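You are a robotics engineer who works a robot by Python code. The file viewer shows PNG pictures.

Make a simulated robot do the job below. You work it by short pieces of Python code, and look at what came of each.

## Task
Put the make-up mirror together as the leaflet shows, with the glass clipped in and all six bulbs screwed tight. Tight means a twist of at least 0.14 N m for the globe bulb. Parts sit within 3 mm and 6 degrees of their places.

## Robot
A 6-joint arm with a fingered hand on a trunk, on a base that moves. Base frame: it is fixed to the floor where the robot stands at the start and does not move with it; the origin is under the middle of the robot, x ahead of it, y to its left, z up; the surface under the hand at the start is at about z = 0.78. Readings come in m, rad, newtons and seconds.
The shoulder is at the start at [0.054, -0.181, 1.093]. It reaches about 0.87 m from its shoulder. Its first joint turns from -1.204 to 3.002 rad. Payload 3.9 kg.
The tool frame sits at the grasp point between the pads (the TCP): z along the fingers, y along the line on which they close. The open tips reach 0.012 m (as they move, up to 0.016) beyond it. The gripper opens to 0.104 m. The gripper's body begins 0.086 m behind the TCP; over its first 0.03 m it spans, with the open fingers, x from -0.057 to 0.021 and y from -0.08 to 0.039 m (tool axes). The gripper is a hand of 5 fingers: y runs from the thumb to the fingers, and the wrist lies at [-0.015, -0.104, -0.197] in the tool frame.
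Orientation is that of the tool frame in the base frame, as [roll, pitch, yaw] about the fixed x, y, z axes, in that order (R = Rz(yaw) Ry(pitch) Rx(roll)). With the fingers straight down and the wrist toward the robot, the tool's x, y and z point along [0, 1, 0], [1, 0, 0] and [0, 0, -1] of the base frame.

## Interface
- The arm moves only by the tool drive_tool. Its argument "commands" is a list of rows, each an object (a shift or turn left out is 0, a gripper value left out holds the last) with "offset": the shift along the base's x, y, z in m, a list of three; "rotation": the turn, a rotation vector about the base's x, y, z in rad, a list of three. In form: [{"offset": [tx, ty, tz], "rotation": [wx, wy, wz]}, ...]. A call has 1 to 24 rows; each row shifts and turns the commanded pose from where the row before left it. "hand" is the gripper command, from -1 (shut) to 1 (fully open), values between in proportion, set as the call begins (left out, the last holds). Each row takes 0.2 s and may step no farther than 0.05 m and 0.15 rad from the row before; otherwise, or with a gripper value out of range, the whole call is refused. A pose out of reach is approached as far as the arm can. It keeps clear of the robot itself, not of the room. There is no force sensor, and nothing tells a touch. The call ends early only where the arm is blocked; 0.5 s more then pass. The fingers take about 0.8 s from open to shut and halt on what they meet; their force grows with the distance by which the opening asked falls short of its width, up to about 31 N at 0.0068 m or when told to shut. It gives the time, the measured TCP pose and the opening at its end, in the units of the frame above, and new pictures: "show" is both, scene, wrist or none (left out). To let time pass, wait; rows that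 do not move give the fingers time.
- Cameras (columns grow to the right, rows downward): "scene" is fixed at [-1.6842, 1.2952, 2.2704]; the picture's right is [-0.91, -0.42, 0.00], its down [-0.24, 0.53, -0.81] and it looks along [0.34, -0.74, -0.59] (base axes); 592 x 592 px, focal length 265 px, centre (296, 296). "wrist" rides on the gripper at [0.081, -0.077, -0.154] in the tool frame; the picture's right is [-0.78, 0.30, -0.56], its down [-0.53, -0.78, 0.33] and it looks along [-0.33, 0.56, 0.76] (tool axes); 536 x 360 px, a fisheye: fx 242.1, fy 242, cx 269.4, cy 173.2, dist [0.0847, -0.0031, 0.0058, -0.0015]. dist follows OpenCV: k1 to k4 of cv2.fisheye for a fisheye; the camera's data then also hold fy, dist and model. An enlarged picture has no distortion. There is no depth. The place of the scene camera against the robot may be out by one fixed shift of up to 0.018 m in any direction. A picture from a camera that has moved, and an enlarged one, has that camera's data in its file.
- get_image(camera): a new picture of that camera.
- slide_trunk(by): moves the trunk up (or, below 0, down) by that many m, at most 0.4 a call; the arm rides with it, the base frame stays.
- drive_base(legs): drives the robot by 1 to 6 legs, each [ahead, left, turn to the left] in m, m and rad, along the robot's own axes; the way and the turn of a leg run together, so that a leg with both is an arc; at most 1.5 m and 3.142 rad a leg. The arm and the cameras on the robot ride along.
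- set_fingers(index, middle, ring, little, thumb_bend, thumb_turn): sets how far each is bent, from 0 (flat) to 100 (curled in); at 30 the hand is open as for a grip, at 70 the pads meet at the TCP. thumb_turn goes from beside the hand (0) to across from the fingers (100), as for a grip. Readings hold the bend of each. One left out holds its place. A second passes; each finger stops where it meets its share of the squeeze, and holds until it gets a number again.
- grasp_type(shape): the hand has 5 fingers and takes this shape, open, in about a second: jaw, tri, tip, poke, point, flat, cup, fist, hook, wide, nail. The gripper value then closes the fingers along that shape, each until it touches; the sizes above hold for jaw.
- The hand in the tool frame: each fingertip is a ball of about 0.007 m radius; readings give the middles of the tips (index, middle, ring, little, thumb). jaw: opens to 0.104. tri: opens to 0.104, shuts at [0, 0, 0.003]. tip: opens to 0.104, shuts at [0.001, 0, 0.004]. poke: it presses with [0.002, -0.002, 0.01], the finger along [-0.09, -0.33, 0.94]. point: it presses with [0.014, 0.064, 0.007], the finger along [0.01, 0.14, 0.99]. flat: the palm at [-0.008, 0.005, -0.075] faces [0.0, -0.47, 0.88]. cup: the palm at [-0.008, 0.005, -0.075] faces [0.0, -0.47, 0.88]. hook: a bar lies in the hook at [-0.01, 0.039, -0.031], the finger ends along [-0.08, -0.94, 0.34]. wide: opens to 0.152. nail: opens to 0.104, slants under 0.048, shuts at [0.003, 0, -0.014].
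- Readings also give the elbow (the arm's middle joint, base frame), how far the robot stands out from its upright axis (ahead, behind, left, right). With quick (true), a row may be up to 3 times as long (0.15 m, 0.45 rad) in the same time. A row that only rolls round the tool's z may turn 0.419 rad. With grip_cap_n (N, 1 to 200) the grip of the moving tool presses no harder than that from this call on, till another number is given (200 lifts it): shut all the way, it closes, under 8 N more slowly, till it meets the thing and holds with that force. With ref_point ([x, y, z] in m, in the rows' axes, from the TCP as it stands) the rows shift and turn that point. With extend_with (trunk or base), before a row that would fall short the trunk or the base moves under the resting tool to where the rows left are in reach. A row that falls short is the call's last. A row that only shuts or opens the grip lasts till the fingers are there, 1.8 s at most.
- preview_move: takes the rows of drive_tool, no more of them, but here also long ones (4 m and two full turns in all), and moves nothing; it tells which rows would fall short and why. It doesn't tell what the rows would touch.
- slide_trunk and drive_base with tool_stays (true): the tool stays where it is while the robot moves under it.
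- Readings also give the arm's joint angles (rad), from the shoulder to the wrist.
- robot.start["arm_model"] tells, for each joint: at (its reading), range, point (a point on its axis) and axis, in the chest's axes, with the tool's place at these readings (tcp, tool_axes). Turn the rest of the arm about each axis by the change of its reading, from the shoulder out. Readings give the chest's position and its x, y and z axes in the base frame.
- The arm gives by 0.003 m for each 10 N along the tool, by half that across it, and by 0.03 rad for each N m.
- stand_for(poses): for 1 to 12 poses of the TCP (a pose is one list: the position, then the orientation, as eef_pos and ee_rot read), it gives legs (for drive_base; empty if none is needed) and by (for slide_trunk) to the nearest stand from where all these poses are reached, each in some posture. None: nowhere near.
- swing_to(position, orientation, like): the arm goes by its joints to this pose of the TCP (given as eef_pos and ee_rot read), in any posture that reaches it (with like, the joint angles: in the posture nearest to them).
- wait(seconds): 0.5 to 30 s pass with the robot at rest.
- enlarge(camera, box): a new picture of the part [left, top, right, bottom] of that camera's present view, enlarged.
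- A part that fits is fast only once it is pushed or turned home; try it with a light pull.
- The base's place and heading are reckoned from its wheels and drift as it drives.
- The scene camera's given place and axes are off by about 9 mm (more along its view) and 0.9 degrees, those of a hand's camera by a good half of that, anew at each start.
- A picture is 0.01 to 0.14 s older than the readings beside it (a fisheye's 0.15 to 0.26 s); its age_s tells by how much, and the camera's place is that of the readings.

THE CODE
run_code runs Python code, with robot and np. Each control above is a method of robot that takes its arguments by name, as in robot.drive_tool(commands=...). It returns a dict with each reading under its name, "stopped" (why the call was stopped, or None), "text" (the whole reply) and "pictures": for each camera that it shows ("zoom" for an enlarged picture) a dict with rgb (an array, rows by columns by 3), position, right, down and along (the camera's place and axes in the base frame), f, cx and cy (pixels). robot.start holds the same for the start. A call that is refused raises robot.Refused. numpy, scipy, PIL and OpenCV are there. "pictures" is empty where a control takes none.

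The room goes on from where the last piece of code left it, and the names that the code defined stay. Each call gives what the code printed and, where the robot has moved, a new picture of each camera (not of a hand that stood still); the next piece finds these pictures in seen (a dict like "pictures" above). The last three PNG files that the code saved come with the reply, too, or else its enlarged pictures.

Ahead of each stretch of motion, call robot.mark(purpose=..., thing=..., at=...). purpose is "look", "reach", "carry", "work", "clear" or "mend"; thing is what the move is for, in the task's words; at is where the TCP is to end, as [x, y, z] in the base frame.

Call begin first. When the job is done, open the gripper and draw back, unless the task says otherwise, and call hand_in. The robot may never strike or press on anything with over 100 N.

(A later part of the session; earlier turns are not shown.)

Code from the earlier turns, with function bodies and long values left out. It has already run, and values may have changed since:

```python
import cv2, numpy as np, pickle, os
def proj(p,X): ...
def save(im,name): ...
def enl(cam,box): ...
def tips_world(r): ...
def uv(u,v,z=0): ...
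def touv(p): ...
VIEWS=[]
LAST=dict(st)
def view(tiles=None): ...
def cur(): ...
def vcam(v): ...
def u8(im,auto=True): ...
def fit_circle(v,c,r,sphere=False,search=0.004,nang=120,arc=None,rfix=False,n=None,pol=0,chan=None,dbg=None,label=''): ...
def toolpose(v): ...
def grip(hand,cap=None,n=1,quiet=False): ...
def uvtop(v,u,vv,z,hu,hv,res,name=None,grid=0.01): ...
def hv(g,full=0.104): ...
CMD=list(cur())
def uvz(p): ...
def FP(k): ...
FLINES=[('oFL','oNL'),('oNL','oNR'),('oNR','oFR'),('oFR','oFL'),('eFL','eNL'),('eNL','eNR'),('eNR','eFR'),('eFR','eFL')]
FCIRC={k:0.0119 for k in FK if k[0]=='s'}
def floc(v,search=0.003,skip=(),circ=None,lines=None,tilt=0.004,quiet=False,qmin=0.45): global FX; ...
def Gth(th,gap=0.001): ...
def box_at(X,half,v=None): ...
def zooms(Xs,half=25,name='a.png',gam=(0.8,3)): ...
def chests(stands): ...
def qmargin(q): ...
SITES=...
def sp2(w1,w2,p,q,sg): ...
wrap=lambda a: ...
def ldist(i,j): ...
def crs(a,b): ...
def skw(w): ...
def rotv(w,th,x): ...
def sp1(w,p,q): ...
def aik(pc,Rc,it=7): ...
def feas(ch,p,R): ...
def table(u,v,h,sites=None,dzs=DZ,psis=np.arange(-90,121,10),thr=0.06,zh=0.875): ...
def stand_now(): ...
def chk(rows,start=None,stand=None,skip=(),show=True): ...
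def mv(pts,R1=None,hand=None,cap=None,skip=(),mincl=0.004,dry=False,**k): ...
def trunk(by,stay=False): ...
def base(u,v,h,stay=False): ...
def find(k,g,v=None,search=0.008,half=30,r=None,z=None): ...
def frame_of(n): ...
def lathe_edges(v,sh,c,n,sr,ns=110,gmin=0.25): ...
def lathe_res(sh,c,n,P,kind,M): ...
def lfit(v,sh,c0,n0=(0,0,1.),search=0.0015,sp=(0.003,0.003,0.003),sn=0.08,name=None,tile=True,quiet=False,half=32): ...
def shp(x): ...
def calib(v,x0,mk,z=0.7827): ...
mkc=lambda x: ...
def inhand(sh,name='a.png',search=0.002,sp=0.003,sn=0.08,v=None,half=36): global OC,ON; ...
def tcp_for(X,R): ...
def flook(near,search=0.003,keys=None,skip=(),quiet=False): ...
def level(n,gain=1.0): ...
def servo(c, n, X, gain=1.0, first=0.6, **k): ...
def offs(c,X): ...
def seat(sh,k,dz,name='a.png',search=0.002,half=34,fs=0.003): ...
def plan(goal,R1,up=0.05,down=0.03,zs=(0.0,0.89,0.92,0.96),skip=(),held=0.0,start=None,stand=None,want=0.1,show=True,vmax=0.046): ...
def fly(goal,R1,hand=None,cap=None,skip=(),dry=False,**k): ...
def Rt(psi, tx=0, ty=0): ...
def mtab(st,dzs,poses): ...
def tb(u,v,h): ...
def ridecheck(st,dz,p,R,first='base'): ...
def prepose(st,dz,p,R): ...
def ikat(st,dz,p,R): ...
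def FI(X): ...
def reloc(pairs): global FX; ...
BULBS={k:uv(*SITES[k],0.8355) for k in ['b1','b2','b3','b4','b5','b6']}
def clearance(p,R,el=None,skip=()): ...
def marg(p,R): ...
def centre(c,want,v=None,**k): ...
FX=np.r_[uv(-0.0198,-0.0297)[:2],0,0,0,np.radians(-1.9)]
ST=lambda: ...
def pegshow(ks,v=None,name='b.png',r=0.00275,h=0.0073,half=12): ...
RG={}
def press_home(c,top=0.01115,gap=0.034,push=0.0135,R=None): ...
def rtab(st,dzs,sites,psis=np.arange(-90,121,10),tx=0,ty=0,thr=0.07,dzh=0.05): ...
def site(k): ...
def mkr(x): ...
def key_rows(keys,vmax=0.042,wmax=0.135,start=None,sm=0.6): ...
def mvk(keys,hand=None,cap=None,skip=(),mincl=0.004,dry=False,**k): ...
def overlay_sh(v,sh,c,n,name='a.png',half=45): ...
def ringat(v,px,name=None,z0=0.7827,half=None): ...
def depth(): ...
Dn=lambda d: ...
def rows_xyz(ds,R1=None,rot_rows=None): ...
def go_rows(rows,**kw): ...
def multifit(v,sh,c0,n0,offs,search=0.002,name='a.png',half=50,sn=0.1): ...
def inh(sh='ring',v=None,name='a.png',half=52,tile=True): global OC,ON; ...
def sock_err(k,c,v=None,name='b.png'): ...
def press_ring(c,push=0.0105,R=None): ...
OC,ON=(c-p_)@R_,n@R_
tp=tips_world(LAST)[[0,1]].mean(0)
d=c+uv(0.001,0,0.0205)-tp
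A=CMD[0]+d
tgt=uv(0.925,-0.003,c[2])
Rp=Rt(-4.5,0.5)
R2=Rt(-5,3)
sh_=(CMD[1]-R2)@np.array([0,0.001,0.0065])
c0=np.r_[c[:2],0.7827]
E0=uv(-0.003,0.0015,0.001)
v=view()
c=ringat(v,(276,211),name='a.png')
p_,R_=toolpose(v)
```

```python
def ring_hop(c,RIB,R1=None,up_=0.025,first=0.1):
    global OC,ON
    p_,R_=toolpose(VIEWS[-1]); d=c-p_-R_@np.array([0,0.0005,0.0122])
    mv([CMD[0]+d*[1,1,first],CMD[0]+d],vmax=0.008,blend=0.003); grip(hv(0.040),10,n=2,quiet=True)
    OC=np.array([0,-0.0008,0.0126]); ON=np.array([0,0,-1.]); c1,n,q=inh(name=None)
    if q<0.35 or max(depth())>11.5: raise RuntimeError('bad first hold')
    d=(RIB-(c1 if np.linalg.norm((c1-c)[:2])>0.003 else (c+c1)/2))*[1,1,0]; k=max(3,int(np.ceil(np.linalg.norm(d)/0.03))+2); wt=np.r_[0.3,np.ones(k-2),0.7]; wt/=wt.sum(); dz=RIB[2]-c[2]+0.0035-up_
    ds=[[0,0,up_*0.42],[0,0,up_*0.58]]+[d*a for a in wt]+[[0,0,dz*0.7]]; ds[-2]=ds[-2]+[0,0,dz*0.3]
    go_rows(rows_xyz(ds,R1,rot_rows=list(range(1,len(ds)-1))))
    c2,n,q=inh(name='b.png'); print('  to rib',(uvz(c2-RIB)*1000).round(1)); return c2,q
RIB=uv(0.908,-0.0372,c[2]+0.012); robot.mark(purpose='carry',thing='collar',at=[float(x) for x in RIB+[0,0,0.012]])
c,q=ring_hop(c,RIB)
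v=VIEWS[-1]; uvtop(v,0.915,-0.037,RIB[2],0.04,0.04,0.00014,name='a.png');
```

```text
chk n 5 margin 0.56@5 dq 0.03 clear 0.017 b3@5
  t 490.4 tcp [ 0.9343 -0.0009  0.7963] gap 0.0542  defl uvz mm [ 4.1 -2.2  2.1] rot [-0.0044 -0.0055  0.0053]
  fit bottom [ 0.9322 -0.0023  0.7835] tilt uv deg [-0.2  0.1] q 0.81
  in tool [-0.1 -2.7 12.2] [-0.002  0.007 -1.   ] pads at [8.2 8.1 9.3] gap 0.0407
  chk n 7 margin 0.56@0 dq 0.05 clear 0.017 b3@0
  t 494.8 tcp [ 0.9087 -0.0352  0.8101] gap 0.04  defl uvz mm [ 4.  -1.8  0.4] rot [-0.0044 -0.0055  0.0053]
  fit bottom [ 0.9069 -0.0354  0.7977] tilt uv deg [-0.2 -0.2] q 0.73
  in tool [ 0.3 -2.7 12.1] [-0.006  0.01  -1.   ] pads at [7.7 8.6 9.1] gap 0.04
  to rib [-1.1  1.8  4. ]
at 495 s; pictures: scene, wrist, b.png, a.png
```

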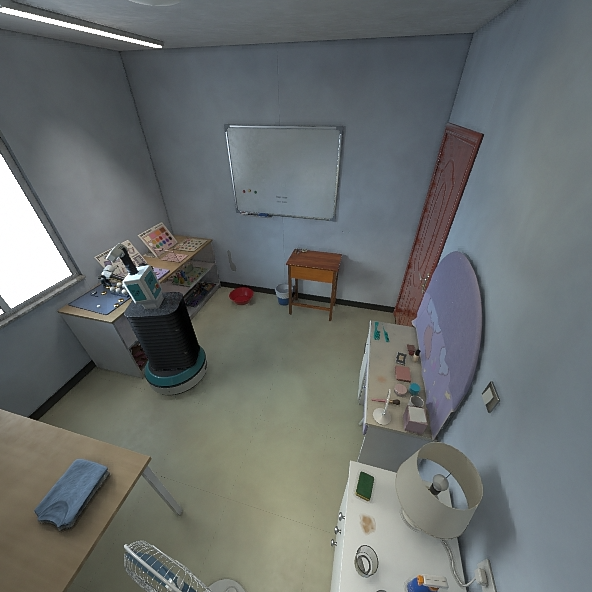

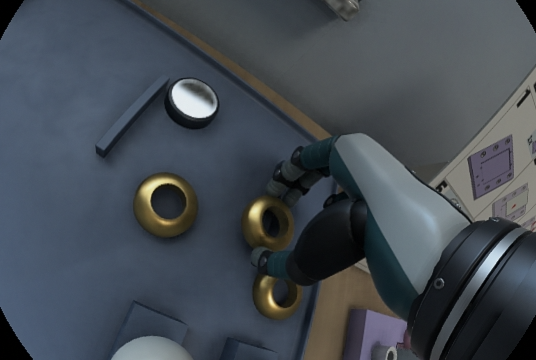

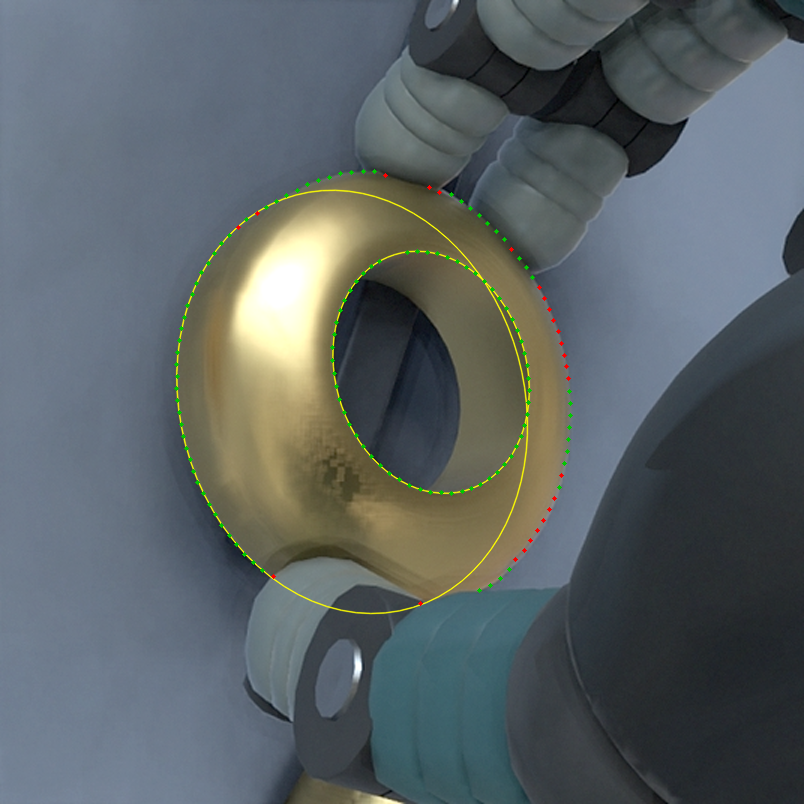

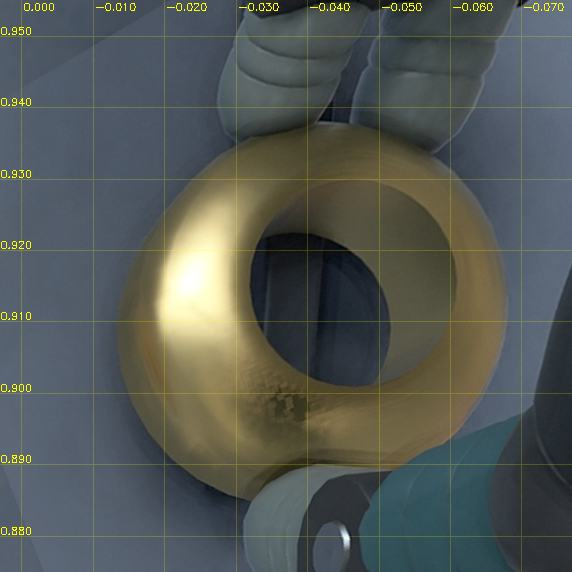

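```python
def ring_deepen(dxy,dz=0.0035,sink=0.0045,R1=None):
    global OC,ON
    mv(CMD[0]+dxy+[0,0,-dz],vmax=0.005)
    go_rows(rows_xyz([[0,0,0],[0,0,-sink*0.5],[0,0,-sink*0.5]],R1),hand=hv(0.051))
    go_rows(rows_xyz([[0,0,0.002],[0,0,0]]),hand=hv(0.0405),grip_cap_n=10)
    OC=np.array([0,-0.0005,0.009]); ON=np.array([0,0,-1.]); return inh()
c,n,q=ring_deepen(uv(0.001,-0.0013),R1=Rt(-4.5,1.5))
print([(ps,marg(FP('sLf')+[0,0,0],Rt(ps)),marg(FP('sLf')+[0,0,0.04],Rt(ps))) for ps in range(-70,1,10)]); print(ikat(ST(),stand_now()[3],FP('sLf'),Rt(-50)))
```

```text
chk n 1 margin 0.64@0 dq 0.01 clear 0.021 b6@1
  t 495.5 tcp [ 0.9098 -0.0362  0.8058] gap 0.0407  defl uvz mm [ 4.1 -1.5 -0.4] rot [-0.0023 -0.0037  0.0073]
  chk n 3 margin 0.65@0 dq 0.01 clear 0.018 b6@3
  t 496.6 tcp [ 0.9093 -0.0349  0.8024] gap 0.0486  defl uvz mm [ 3.6 -0.2  0.7] rot [-0.0036 -0.0082  0.0063]
  chk n 2 margin 0.65@0 dq 0.01 clear 0.018 b6@0
  t 497.5 tcp [ 0.9101 -0.0347  0.8037] gap 0.0399  defl uvz mm [ 4.4  0.1 -0. ] rot [-0.0036 -0.0082  0.0083]
  fit bottom [ 0.9096 -0.0354  0.7989] tilt uv deg [ 0.5 -1.1] q 0.83
  in tool [ 1.2 -0.3  4.7] [-0.023  0.043 -0.999] pads at [ 1.6  1.8 -0.8] gap 0.0399
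[(-70, 0.24, 0.16), (-60, 0.33, 0.25), (-50, 0.45, 0.37), (-40, 0.42, 0.33), (-30, 0.28, -1), (-20, 0.06, -1), (-10, -1, -1), (0, -1, -1)]
ok 1 m 0.45 q [ 0.32  0.91  0.    1.63  0.32 -1.56  1.18] elbow [ 0.436 -0.174  0.936] clear (np.float64(0.06904377961755294), 'leaflet')
at 497 s; pictures: scene, wrist, a.png
```

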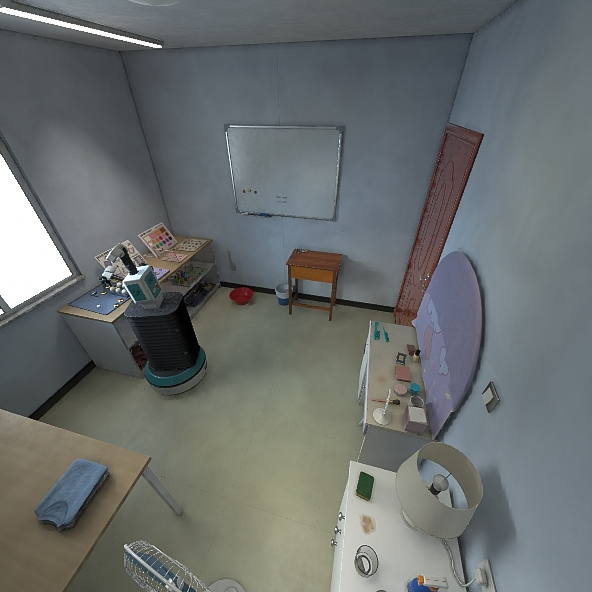

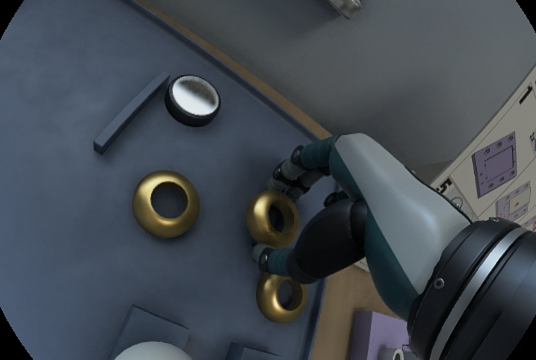

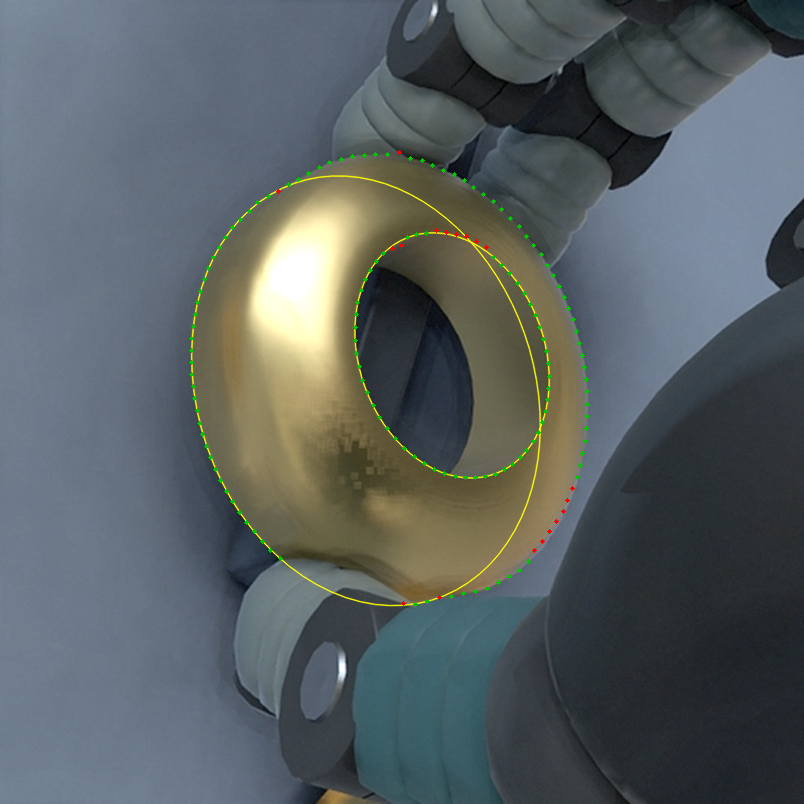

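```python
def ring_to(k,psi,via,dz=0.028,off=(0,0)):
    R=Rt(psi); R=level(R@ON)@R; G=tcp_for(FP(k)+[0,0,dz],R)+E0
    robot.mark(purpose='carry',thing='collar',at=[float(x) for x in FP(k)])
    mvk([(CMD[0]+[0,0,0.035],CMD[1],0.016)]+via+[(G+[0,0,0.006],R),(G,R,0.01)],vmax=0.038)
    v=flook(FP(k),search=.004); c,n,q=inh(v=v); f=fit_circle(v,FP(k),0.0119,search=0.002,rfix=True); print('  socket fit',f and (uvz(f['c']-FP(k)).round(4),f['q']),(uvz(c-FP(k))*1000).round(1))
    if q<0.4: raise RuntimeError('collar not seen in hand')
    servo(c,n,FP(k)+[0,0,0.003],vmax=0.012)
    v=flook(FP(k),search=.003,skip=(k,)); c,n,q=inh(v=v); sock_err(k,c); return c,n,q
c,n,q=ring_to('sLf',-50,[(uv(0.875,-0.11,0.858),Rt(-35))])
```

```text
chk n 12 margin 0.35@10 dq 0.13 clear 0.018 b6@0
  t 500.4 tcp [ 0.8124 -0.2088  0.8555] gap 0.0411  defl uvz mm [ 2.9 -1.9 -0.6] rot [-0.0052 -0.0005  0.005 ]
frame ['sLm'] rms 0.00 shift uvz mm [-20.4 -26.4   0. ] rot deg [ 0.    0.   -1.89]
  fit bottom [ 0.8126 -0.207   0.8495] tilt uv deg [-0.3  0.5] q 0.79
  in tool [ 1.3 -0.9  5. ] [-0.024  0.035 -0.999] pads at [1.7 1.9 0.4] gap 0.0411
  socket fit (array([-0.0001, -0.0006,  0.    ]), np.float64(0.4)) [-0.3 -1.2 28.5]
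  chk n 4 margin 0.37@0 dq 0.02 clear 0.075 b4@4
  t 502.4 tcp [ 0.8129 -0.2071  0.8294] gap 0.0419  defl uvz mm [ 3.2 -1.3 -1.2] rot [-0.0057 -0.0031  0.0068]
frame [] rms nan shift uvz mm [-20.4 -26.4  -0. ] rot deg [-0.   -0.   -1.89]
  fit bottom [ 0.8143 -0.2089  0.8245] tilt uv deg [-0.3  0.4] q 0.75
  in tool [ 1.5 -0.9  5.9] [-0.021  0.029 -0.999] pads at [3.  2.6 2.6] gap 0.0419
  err to socket [ 1.39 -3.    3.4 ]
at 502 s; pictures: scene, wrist, a.png, b.png
```

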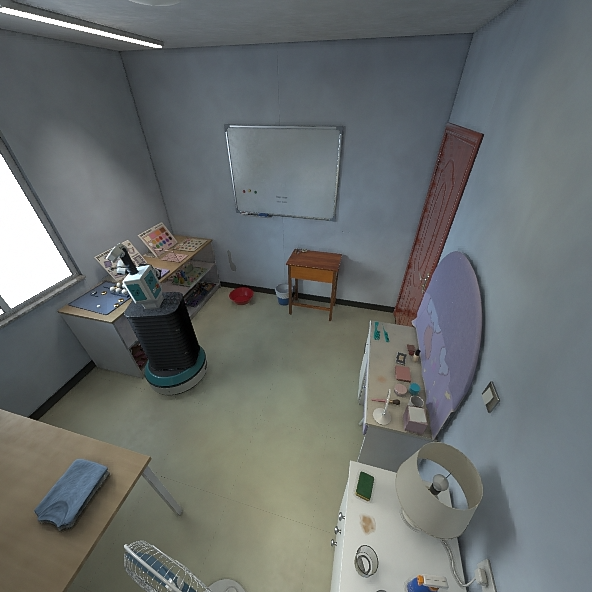

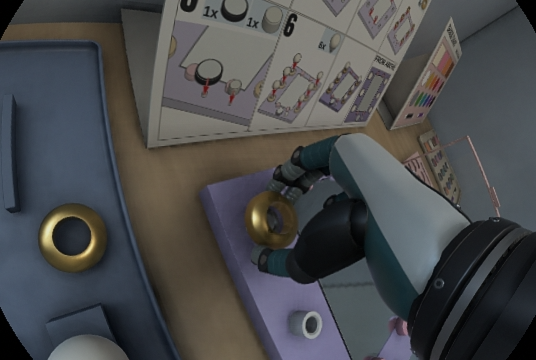

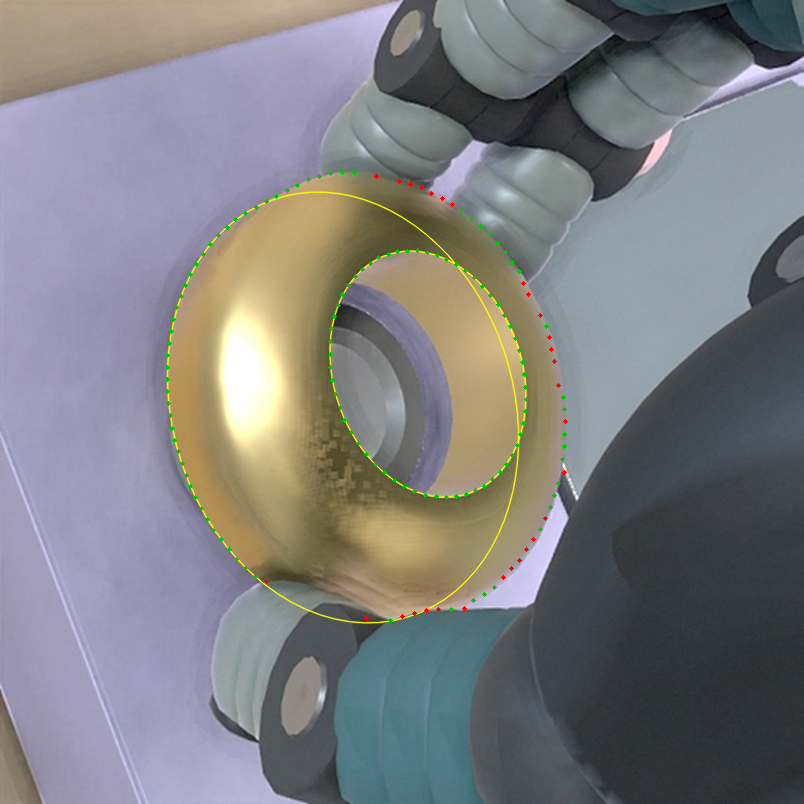

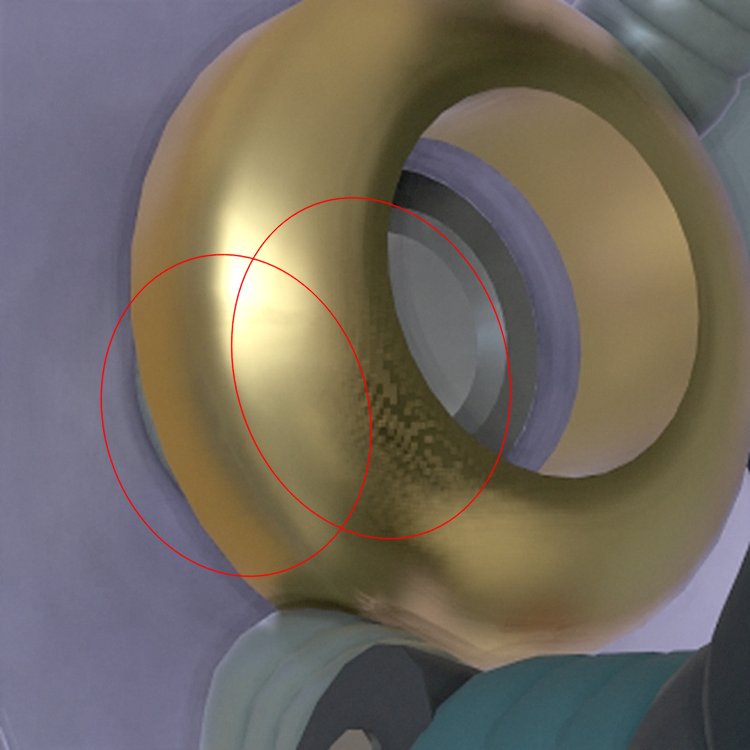

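```python
def flook(near,search=0.003,keys=None,skip=(),quiet=False,v=None):
    global FX
    v=v or view(); c=vcam(v); ks=[k for k in(keys or FCIRC) if np.linalg.norm(FP(k)-near)<0.2 and 15<proj(c,FP(k))[0]<521 and 15<proj(c,FP(k))[1]<345]
    for k in ks: v['tiles'].append(enl('wrist',box_at(FP(k),38,v)))
    # coarse shift from the best seen socket
    fs=[(k,fit_circle(v,FP(k),FCIRC[k],search=0.005,rfix=True)) for k in ks if k not in skip and k[0]=='s']; fs=[(k,f) for k,f in fs if f and f['q']>0.6 and np.linalg.norm(f['c']-FP(k))<0.006]
    if fs: k,f=max(fs,key=lambda a:a[1]['q']); FX=FX+np.r_[(f['c']-FP(k))[:2],0,0,0,0]
    floc(v,search=0.0015 if fs else search,circ={k:FCIRC[k] for k in ks},lines=[l for l in FLINES if l[0][0]=='o'],skip=skip,quiet=quiet,qmin=0.5); return v
flook(FP('sLf'),skip=('sLf',),v=VIEWS[-1]); sock_err('sLf',c)
```

```text
frame ['sLm'] rms 0.00 shift uvz mm [-19.6 -29.8   0. ] rot deg [ 0.   -0.   -1.89]
  err to socket [0.56 0.44 3.4 ]
at 502 s; pictures: b.png
```

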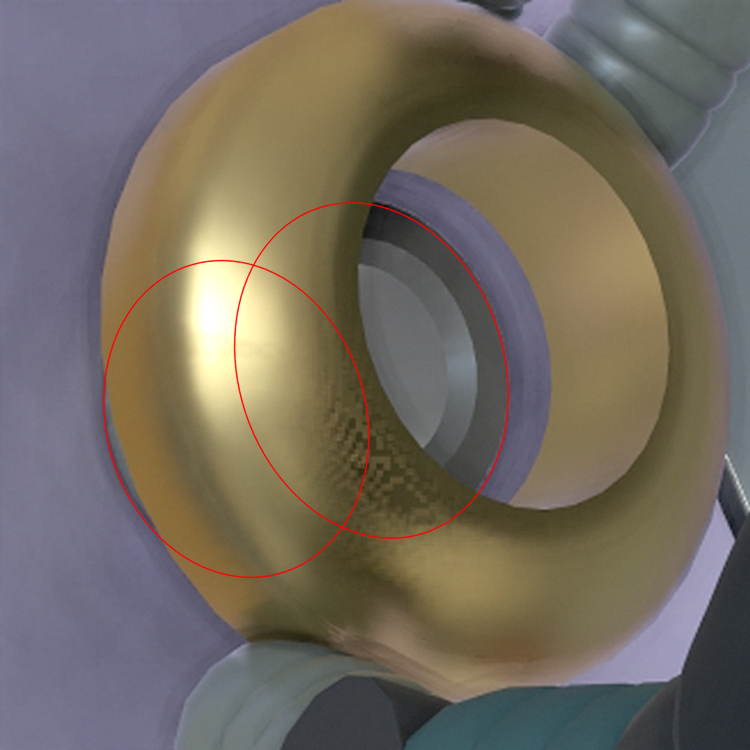

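```python
def ring_down(k,c,lift=0.04):
    global OC
    d=FP(k)-c; dz=0.0177-max(0.0,0.0132-OC[2])
    robot.mark(purpose='work',thing='collar',at=[float(x) for x in CMD[0]+d-[0,0,dz]])
    mv([CMD[0]+d*[1,1,0.3],CMD[0]+d-[0,0,dz]],vmax=0.005,blend=0.001)
    c,n,q=inh(name=None); h=(c-FP(k))[2]+0.0177; print('  above the frame %.1f mm'%(h*1000))
    if q<0.35 or h>0.0135: raise RuntimeError('not on the socket')
    grip(hv(0.054),quiet=True); robot.mark(purpose='clear',thing='collar',at=[float(x) for x in CMD[0]+[0,0,lift]])
    mv(CMD[0]+[0,0,lift],vmax=0.025); return seat('ring',k,0.0177,half=45)
ring_down('sLf',c)
SITES['rib']=tuple(touv(FI(uv(0.908,-0.0372,0.8)))); SITES['rC']=tuple(touv(FI(RG['rC']))); SITES['rD']=tuple(touv(FI(RG['rD'])))
rtab(ST(),[0.14,0.16,0.18,0.2,0.24],['rC','rD','rib','sRm','sLm','rE','rF','sRn','sLn'])
```

```text
chk n 5 margin 0.42@0 dq 0.01 clear 0.065 b4@5
  t 503.9 tcp [ 0.812  -0.2078  0.8174] gap 0.041  defl uvz mm [ 2.9 -1.6  0.5] rot [-0.0057 -0.0031  0.0068]
  fit bottom [ 0.8124 -0.2072  0.8123] tilt uv deg [0.7 1.2] q 0.77
  in tool [ 1.7 -1.5  5. ] [ 0.002  0.031 -1.   ] pads at [2.2 1.6 1.6] gap 0.041
  above the frame 9.0 mm
  chk n 2 margin 0.37@2 dq 0.04 clear 0.065 b4@0
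  t 506.1 tcp [ 0.813  -0.2097  0.8546] gap 0.0547  defl uvz mm [ 3.8 -3.4 -2.3] rot [-0.0035 -0.0026  0.0037]
frame ['sLf', 'sLm'] rms 0.05 shift uvz mm [-19.6 -28.3   0.9] rot deg [ 0.02  0.   -1.91]
  fit bottom [ 0.8136 -0.2072  0.8046] tilt uv deg [ 0.1 -0.2] q 0.68
  seat: du -0.18 dv 0.63 dz 0.27 mm, tilt 0.2 deg
base [ 0.192  0.211 18.306] tx 0 ty 0  psi from -90
     dz 0.14                dz 0.16                dz 0.18                dz 0.20                dz 0.24               
rC   ...######0######...... ....#####0#####....... .....####0####........ .....####0####........ ........#0#...........
rD   .########0######...... .########0#####....... ..#######0####........ ...######0####........ .....####0##..........
rib  ....#####0####........ .....####0###......... ......###0##.......... .......##0#........... .........|............
sRm  ###......|............ #####....0............ #########|............ .#######.|............ ....##...|............
sLm  #####....|.....#####.. #######..|....#####... ########.|...######... #########0########.... #########0#######.....
rE   .........|.##########. .........|.##########. .........|.##########. .........|.########### .........|.###########
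rF   .........|....######.. .........|.....#####.. .........|.....######. .........|.....######. .........|.....#######
sRn  .........|............ .........|............ .........|............ .........|............ ####.....0............
sLn  #........|...........# ##.......|..........## ###......|.........### ####.....|........#### #######..|......######
at 506 s; pictures: scene, wrist, a.png
```

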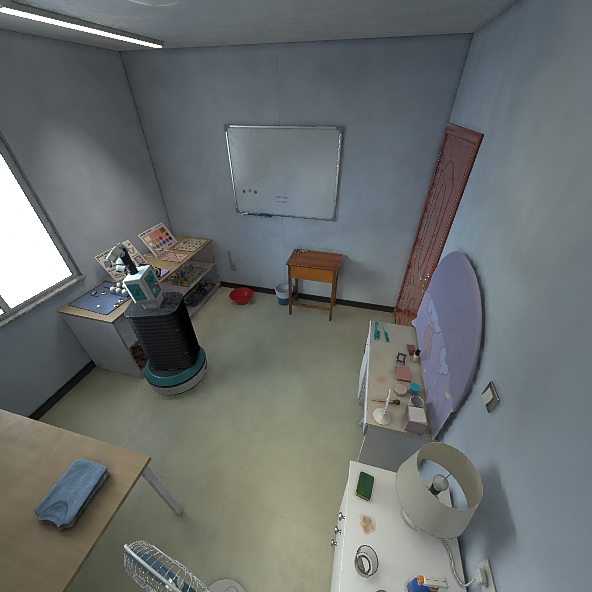

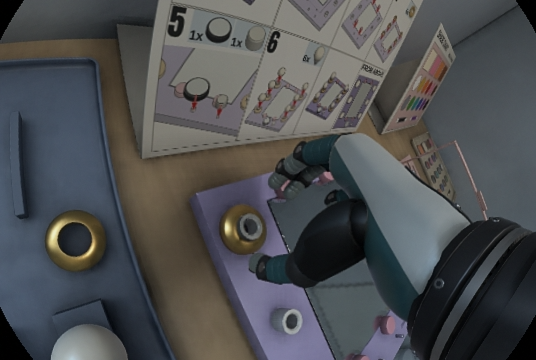

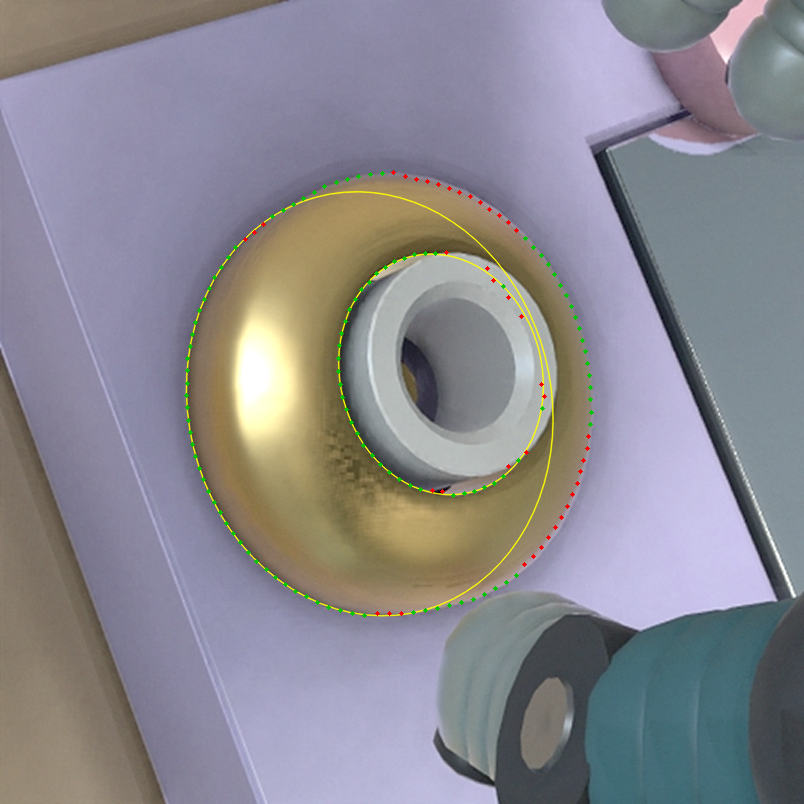

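```python
import inspect
print(ST(), cur())
```

```text
[0.19238106536049004, 0.21119217715332844, np.float64(18.306255992645816)] (array([ 0.8379, -0.0536,  0.8546]), array([[ 0.6293,  0.777 ,  0.0154],
       [ 0.7769, -0.6283, -0.0407],
       [-0.022 ,  0.0376, -0.9991]]))
at 506 s; pictures: none, as the robot has not moved
```

```python
v=view(); save(v['cam']['rgb'],'a.png')
s=robot.get_image(camera='scene')['pictures']['scene']; save(s['rgb'],'b.png')
```

```text
at 506 s; pictures: a.png, b.png
```

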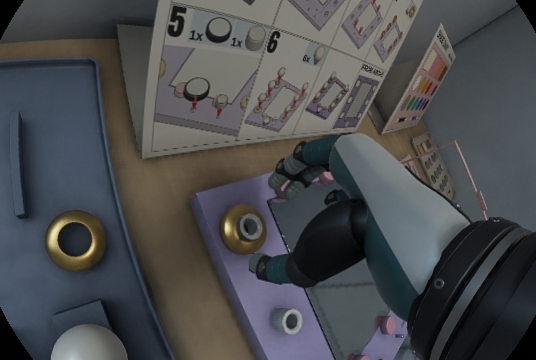

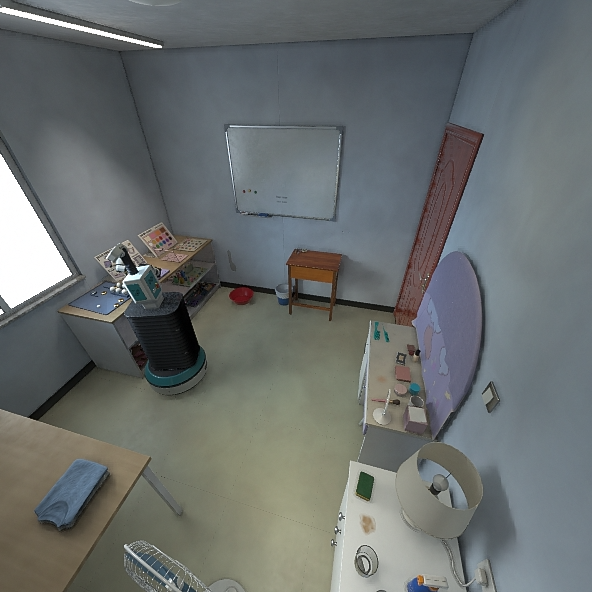

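```python
save(u8(enl('wrist',[150,0,290,150])['rgb'].astype(float)**0.8*3.5),'a.png')
save(u8(enl('wrist',[240,0,400,150])['rgb'].astype(float)**0.8*3.5),'b.png')
v=view(); cD=ringat(v,(76,238),name='c.png'); print(SITES,BULBS)
```

```text
fit bottom [ 0.8576 -0.0708  0.7845] tilt uv deg [0.3 0. ] q 0.93
{'cB': (1.02, 0.295), 'rA': (1.019, 0.234), 'rB': (1.011, -0.006999999999999999), 'rC': (np.float64(0.8956865371502707), np.float64(0.07719508414516621)), 'rD': (np.float64(0.8691844335378345), np.float64(-0.03724504126673786)), 'rE': (0.642, 0.118), 'rF': (0.624, 0.184), 'blk': (0.981, 0.10400000000000001), 'sil': (0.75, 0.253), 'pfl': (np.float64(0.8540167816784551), np.float64(-0.24787139884282228)), 'pfr': (np.float64(0.8539158787291983), np.float64(-0.3313684218672368)), 'pnl': (np.float64(0.6091200581426861), np.float64(-0.24737390545703508)), 'pnr': (np.float64(0.6089965057308518), np.float64(-0.33124419382309345)), 'k1': (np.float64(0.5740925253322071), np.float64(-0.28909523707617085)), 'k2': (np.float64(0.5713343401972673), np.float64(-0.3511202810093893)), 'sLf': (np.float64(0.8296397497699085), np.float64(-0.17614997083174777)), 'sLm': (np.float64(0.7319655069858355), np.float64(-0.17600835122769998)), 'sLn': (np.float64(0.6343429249279712), np.float64(-0.17573502193171425)), 'sRf': (np.float64(0.8292786847181353), np.float64(-0.40344547777590933)), 'sRm': (np.float64(0.731620387134457), np.float64(-0.40338547594781715)), 'sRn': (np.float64(0.6339362876657462), np.float64(-0.4033651826027319)), 'b1': (0.79, 0.044), 'b2': (0.72, 0.04300000000000001), 'b3': (0.65, 0.04200000000000001), 'b4': (0.791, -0.031), 'b5': (0.721, -0.032), 'b6': (0.652, -0.033), 'cX': (0.975, 0.295), 'rX': (0.95, 0.234), 'rY': (0.96, 0.07), 'rib': (np.float64(0.9181586946257809), np.float64(-0.002522508056874484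))} {'b1': array([0.7678, 0.1913, 0.8355]), 'b2': array([0.6992, 0.1772, 0.8355]), 'b3': array([0.6306, 0.1631, 0.8355]), 'b4': array([0.7828, 0.1178, 0.8355]), 'b5': array([0.7142, 0.1037, 0.8355]), 'b6': array([0.6466, 0.0898, 0.8355])}
at 506 s; pictures: a.png, b.png, c.png
```

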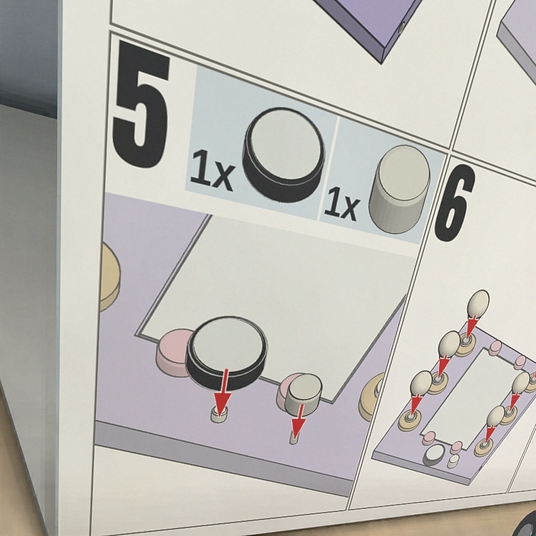

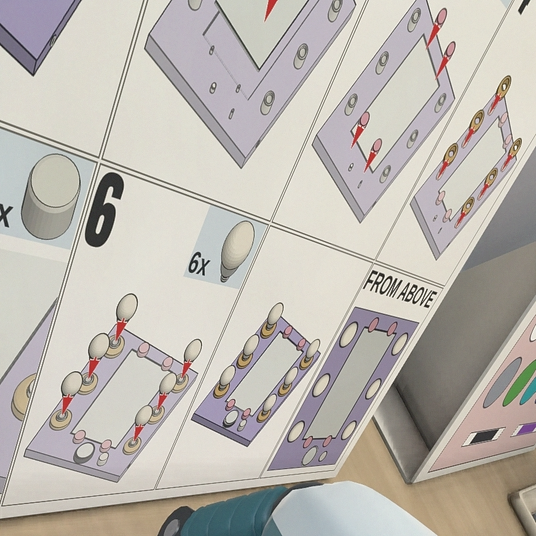

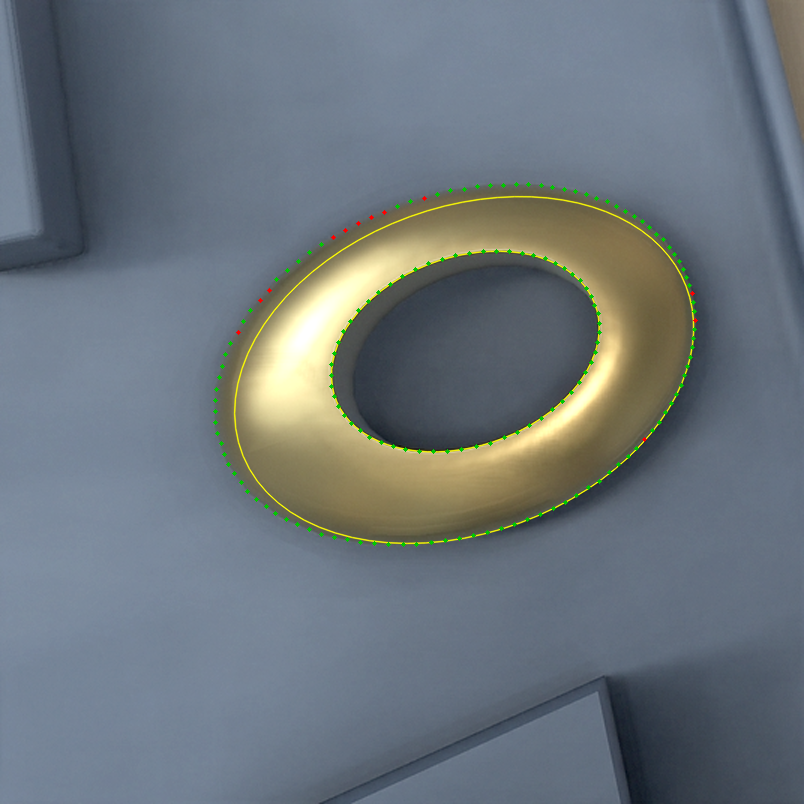

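```python
cC=uv(0.888,0.043,0.7835); G=cC+E0+[0,0,0.022]; R=Rt(-4.5,0.5)
print(ikat(ST(),0.17,G,R)); print(ikat(ST(),0.17,RIB,R)); print(ikat(ST(),0.17,FP('sRm'),Rt(-60))); print(ikat(ST(),0.17,FP('sLm'),Rt(-50)))
print(ikat(ST(),0.17,CMD[0]+[0,0,.135],CMD[1]))
robot.mark(purpose='reach',thing='collar',at=[float(x) for x in G])
trunk(0.135)
rows=mvk([(uv(0.875,-0.02,0.90),Rt(-15,0.5)),(G+[0,0,0.03],R),(G,R,0.018)],hand=hv(.055),cap=10,dry=True)
```

```text
ok 1 m 0.40 q [ 0.56  0.21  0.    1.02 -0.03 -0.97  0.35] elbow [0.468 0.039 1.012] clear (np.float64(0.026877776473859888), 'b1')
ok 1 m 0.25 q [ 0.67  0.35  0.    0.76  0.15 -0.82  0.2 ] elbow [0.498 0.004 1.043] clear (np.float64(0.036687750620760254), 'b4')
ok 1 m 0.38 q [-0.03  1.01  0.    0.99  0.49 -0.89  1.16] elbow [ 0.369 -0.216  1.093] clear (np.float64(0.16479857091207673), 'leaflet')
ok 1 m 0.68 q [-0.13  0.77  0.    1.63  0.14 -1.31  1.35] elbow [ 0.329 -0.176  1.029] clear (np.float64(0.07476761783462654), 'b5')
ok 1 m 0.37 q [ 0.4   0.77  0.    1.53  0.14 -1.63  1.01] elbow [ 0.444 -0.139  1.063] clear (np.float64(0.14528647954104465), 'leaflet')
  trunk 0.17 tcp [ 0.8112 -0.2076  0.9889] None
  chk n 11 margin 0.39@0 dq 0.10 clear 0.027 b1@11
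at 508 s; pictures: scene, wrist
```

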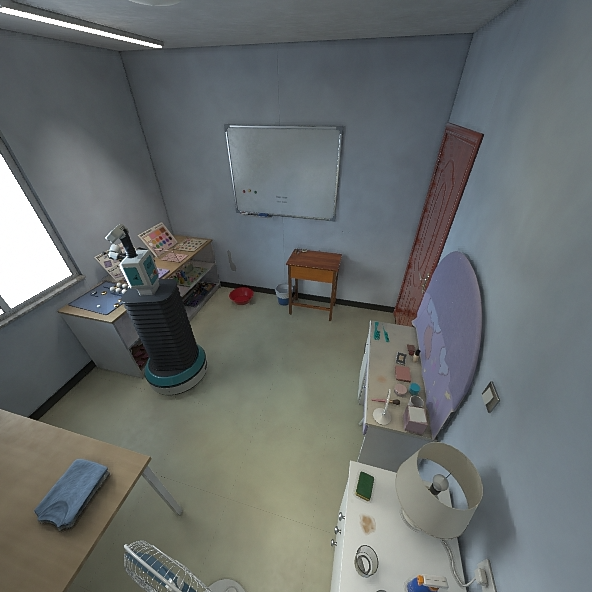

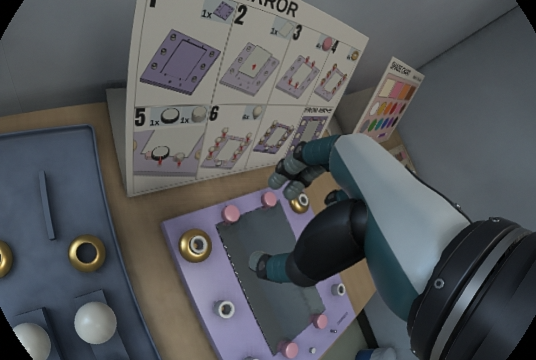

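```python
mvk([(uv(0.875,-0.02,0.90),Rt(-15,0.5)),(G+[0,0,0.03],R),(G,R,0.018)],hand=hv(.055),cap=10)
v=view(); c,n,q=lfit(v,'ring',cC,search=0.004,sn=0.01,sp=(0.004,0.004,0.0015),name='a.png',half=55); cC=c
uvtop(v,0.90,-0.01,0.7947,0.09,0.10,0.0003,name='b.png')
```

```text
chk n 11 margin 0.39@0 dq 0.10 clear 0.027 b1@11
  t 510.9 tcp [0.8853 0.0446 0.808 ] gap 0.0546  defl uvz mm [0.3 0.1 1.5] rot [-0.0008  0.0022 -0.0028]
  fit bottom [0.8893 0.0442 0.7806] tilt uv deg [-0.1 -0.2] q 0.90
at 511 s; pictures: scene, wrist, a.png, b.png
```

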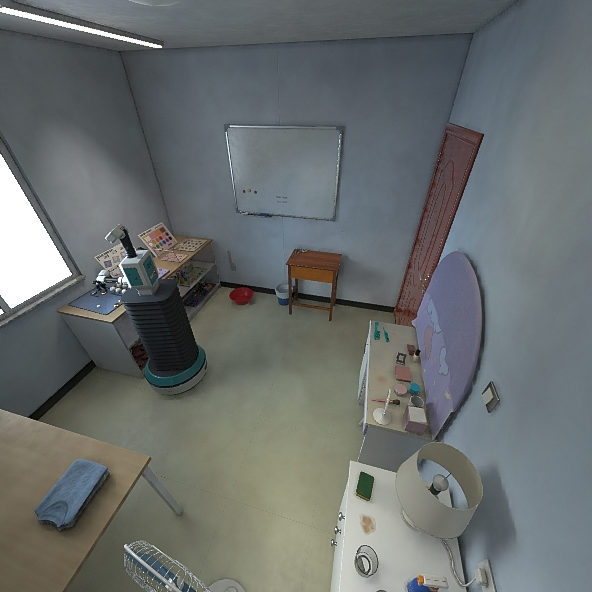

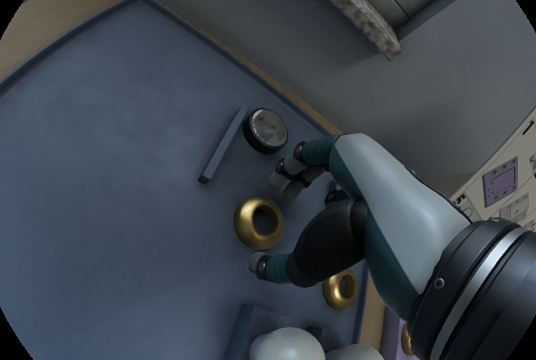

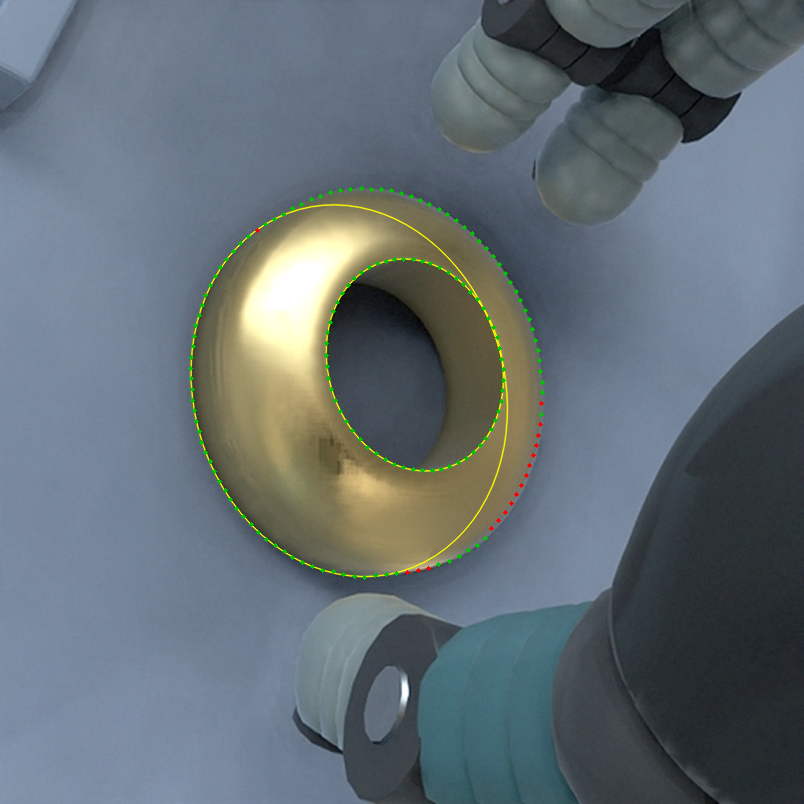

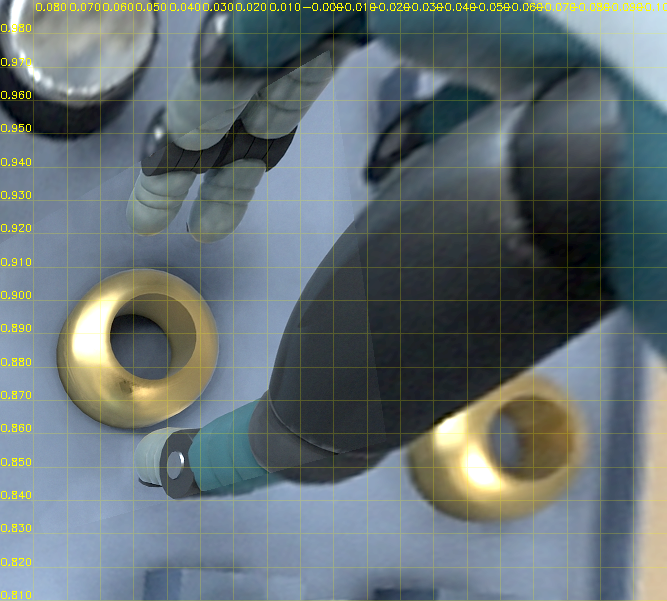

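```python
RIB=uv(0.9088,-0.0364,cC[2]+0.012)
robot.mark(purpose='reach',thing='collar',at=[float(x) for x in cC+[0,0,0.012]])
c,q=ring_hop(cC,RIB)
uvtop(VIEWS[-1],0.91,-0.036,RIB[2],0.04,0.04,0.00012,name='a.png')
```

```text
chk n 3 margin 0.36@3 dq 0.03 clear 0.021 b1@3
  t 511.8 tcp [0.888  0.0458 0.7971] gap 0.0553  defl uvz mm [1.4 0.1 6.1] rot [ 0.001   0.0001 -0.0028]
  fit bottom [0.8864 0.046  0.7832] tilt uv deg [-0.3 -0.1] q 0.84
  in tool [-0.1 -3.  12.4] [-0.    -0.001 -1.   ] pads at [8.8 8.6 9.9] gap 0.0431
  chk n 8 margin 0.28@8 dq 0.06 clear 0.021 b1@0
  t 515.0 tcp [ 0.9104 -0.0365  0.8109] gap 0.0397  defl uvz mm [1.4 0.2 4.4] rot [-0.0021 -0.0017 -0.0068]
  fit bottom [ 0.9072 -0.038   0.7983] tilt uv deg [-0.3 -0.2] q 0.74
  in tool [-0.2 -3.8 12.1] [-0.005  0.001 -1.   ] pads at [8.1 7.5 8.9] gap 0.0397
  to rib [-1.6 -1.6  5.7]
at 515 s; pictures: scene, wrist, b.png, a.png
```

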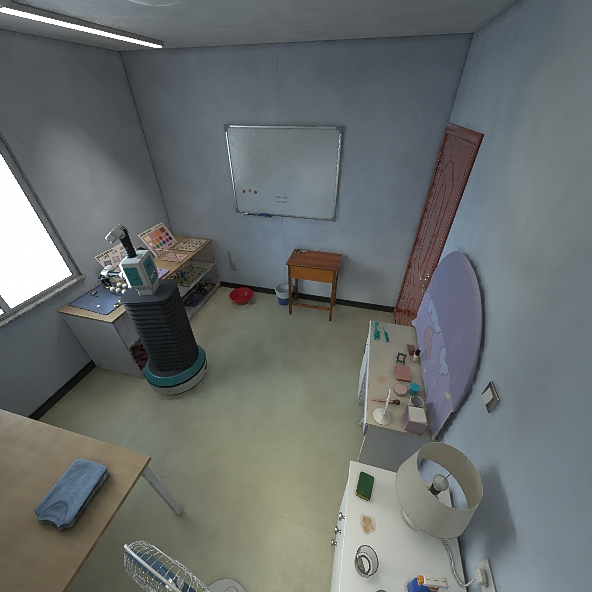

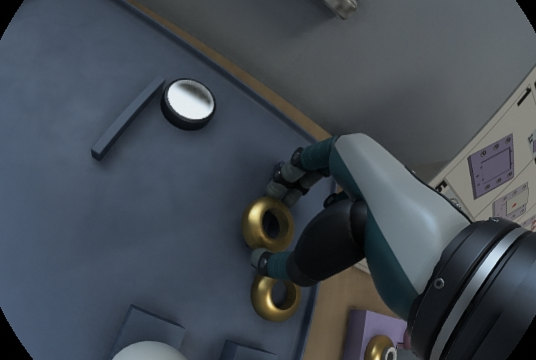

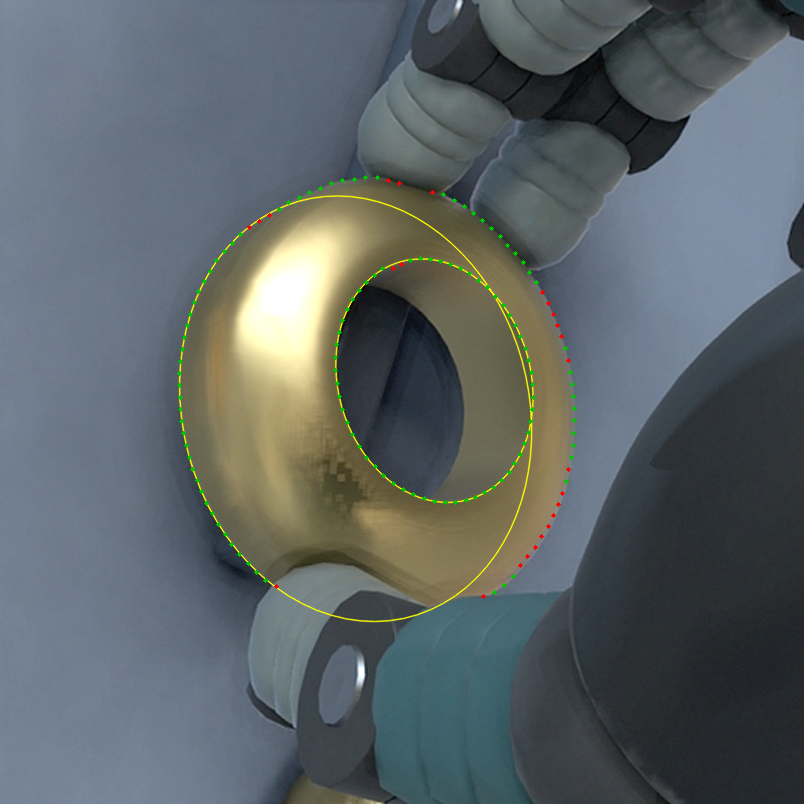

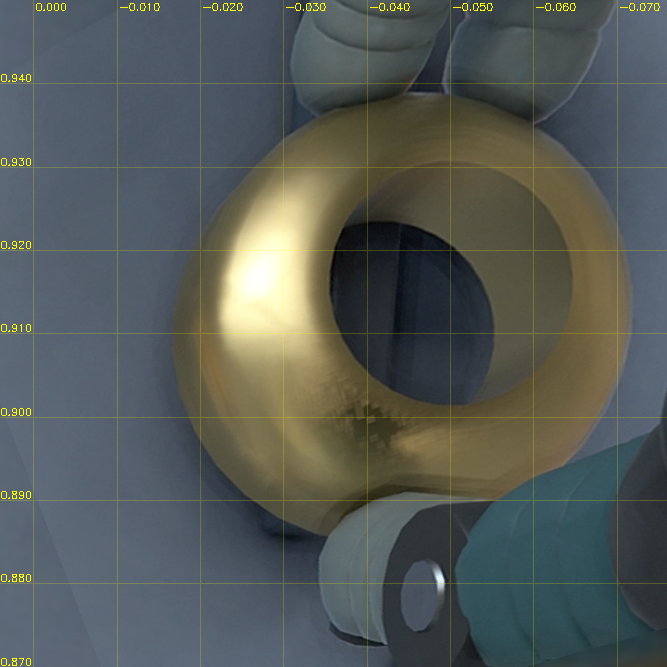

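```python
c,n,q=ring_deepen(uv(0.001,-0.0003,0),dz=0.004,R1=Rt(-4.5,1.5))
R=Rt(-60); G=FP('sRm')+[0,0,0.04]
rows=mvk([(CMD[0]+[0,0,0.035],CMD[1],0.016),(uv(0.87,-0.15,0.885),Rt(-25)),(uv(0.76,-0.35,0.885),Rt(-52)),(G+[0,0,0.006],R),(G,R,0.01)],vmax=0.038,dry=True)
```

```text
chk n 1 margin 0.26@1 dq 0.03 clear 0.042 b4@1
  t 515.7 tcp [ 0.9117 -0.0364  0.8092] gap 0.0399  defl uvz mm [1.7 0.6 6.7] rot [-0.0005 -0.0058 -0.0068]
  chk n 3 margin 0.26@0 dq 0.01 clear 0.039 b4@3
  t 516.8 tcp [ 0.9123 -0.0363  0.807 ] gap 0.0486  defl uvz mm [2.3 0.7 9. ] rot [ 0.0039 -0.0138 -0.0018]
  chk n 2 margin 0.26@0 dq 0.01 clear 0.039 b4@0
  t 517.7 tcp [ 0.913  -0.0366  0.808 ] gap 0.0416  defl uvz mm [3.  0.4 8. ] rot [ 0.0051 -0.0119 -0.0018]
  fit bottom [ 0.9113 -0.0389  0.7975] tilt uv deg [ 0.1 -0.3] q 0.74
  in tool [-1.5 -3.5  9.9] [ 0.     0.037 -0.999] pads at [7.7 8.3 6.5] gap 0.0416
  chk n 16 margin 0.27@0 dq 0.11 clear 0.030 leaflet@5
at 518 s; pictures: scene, wrist, a.png
```

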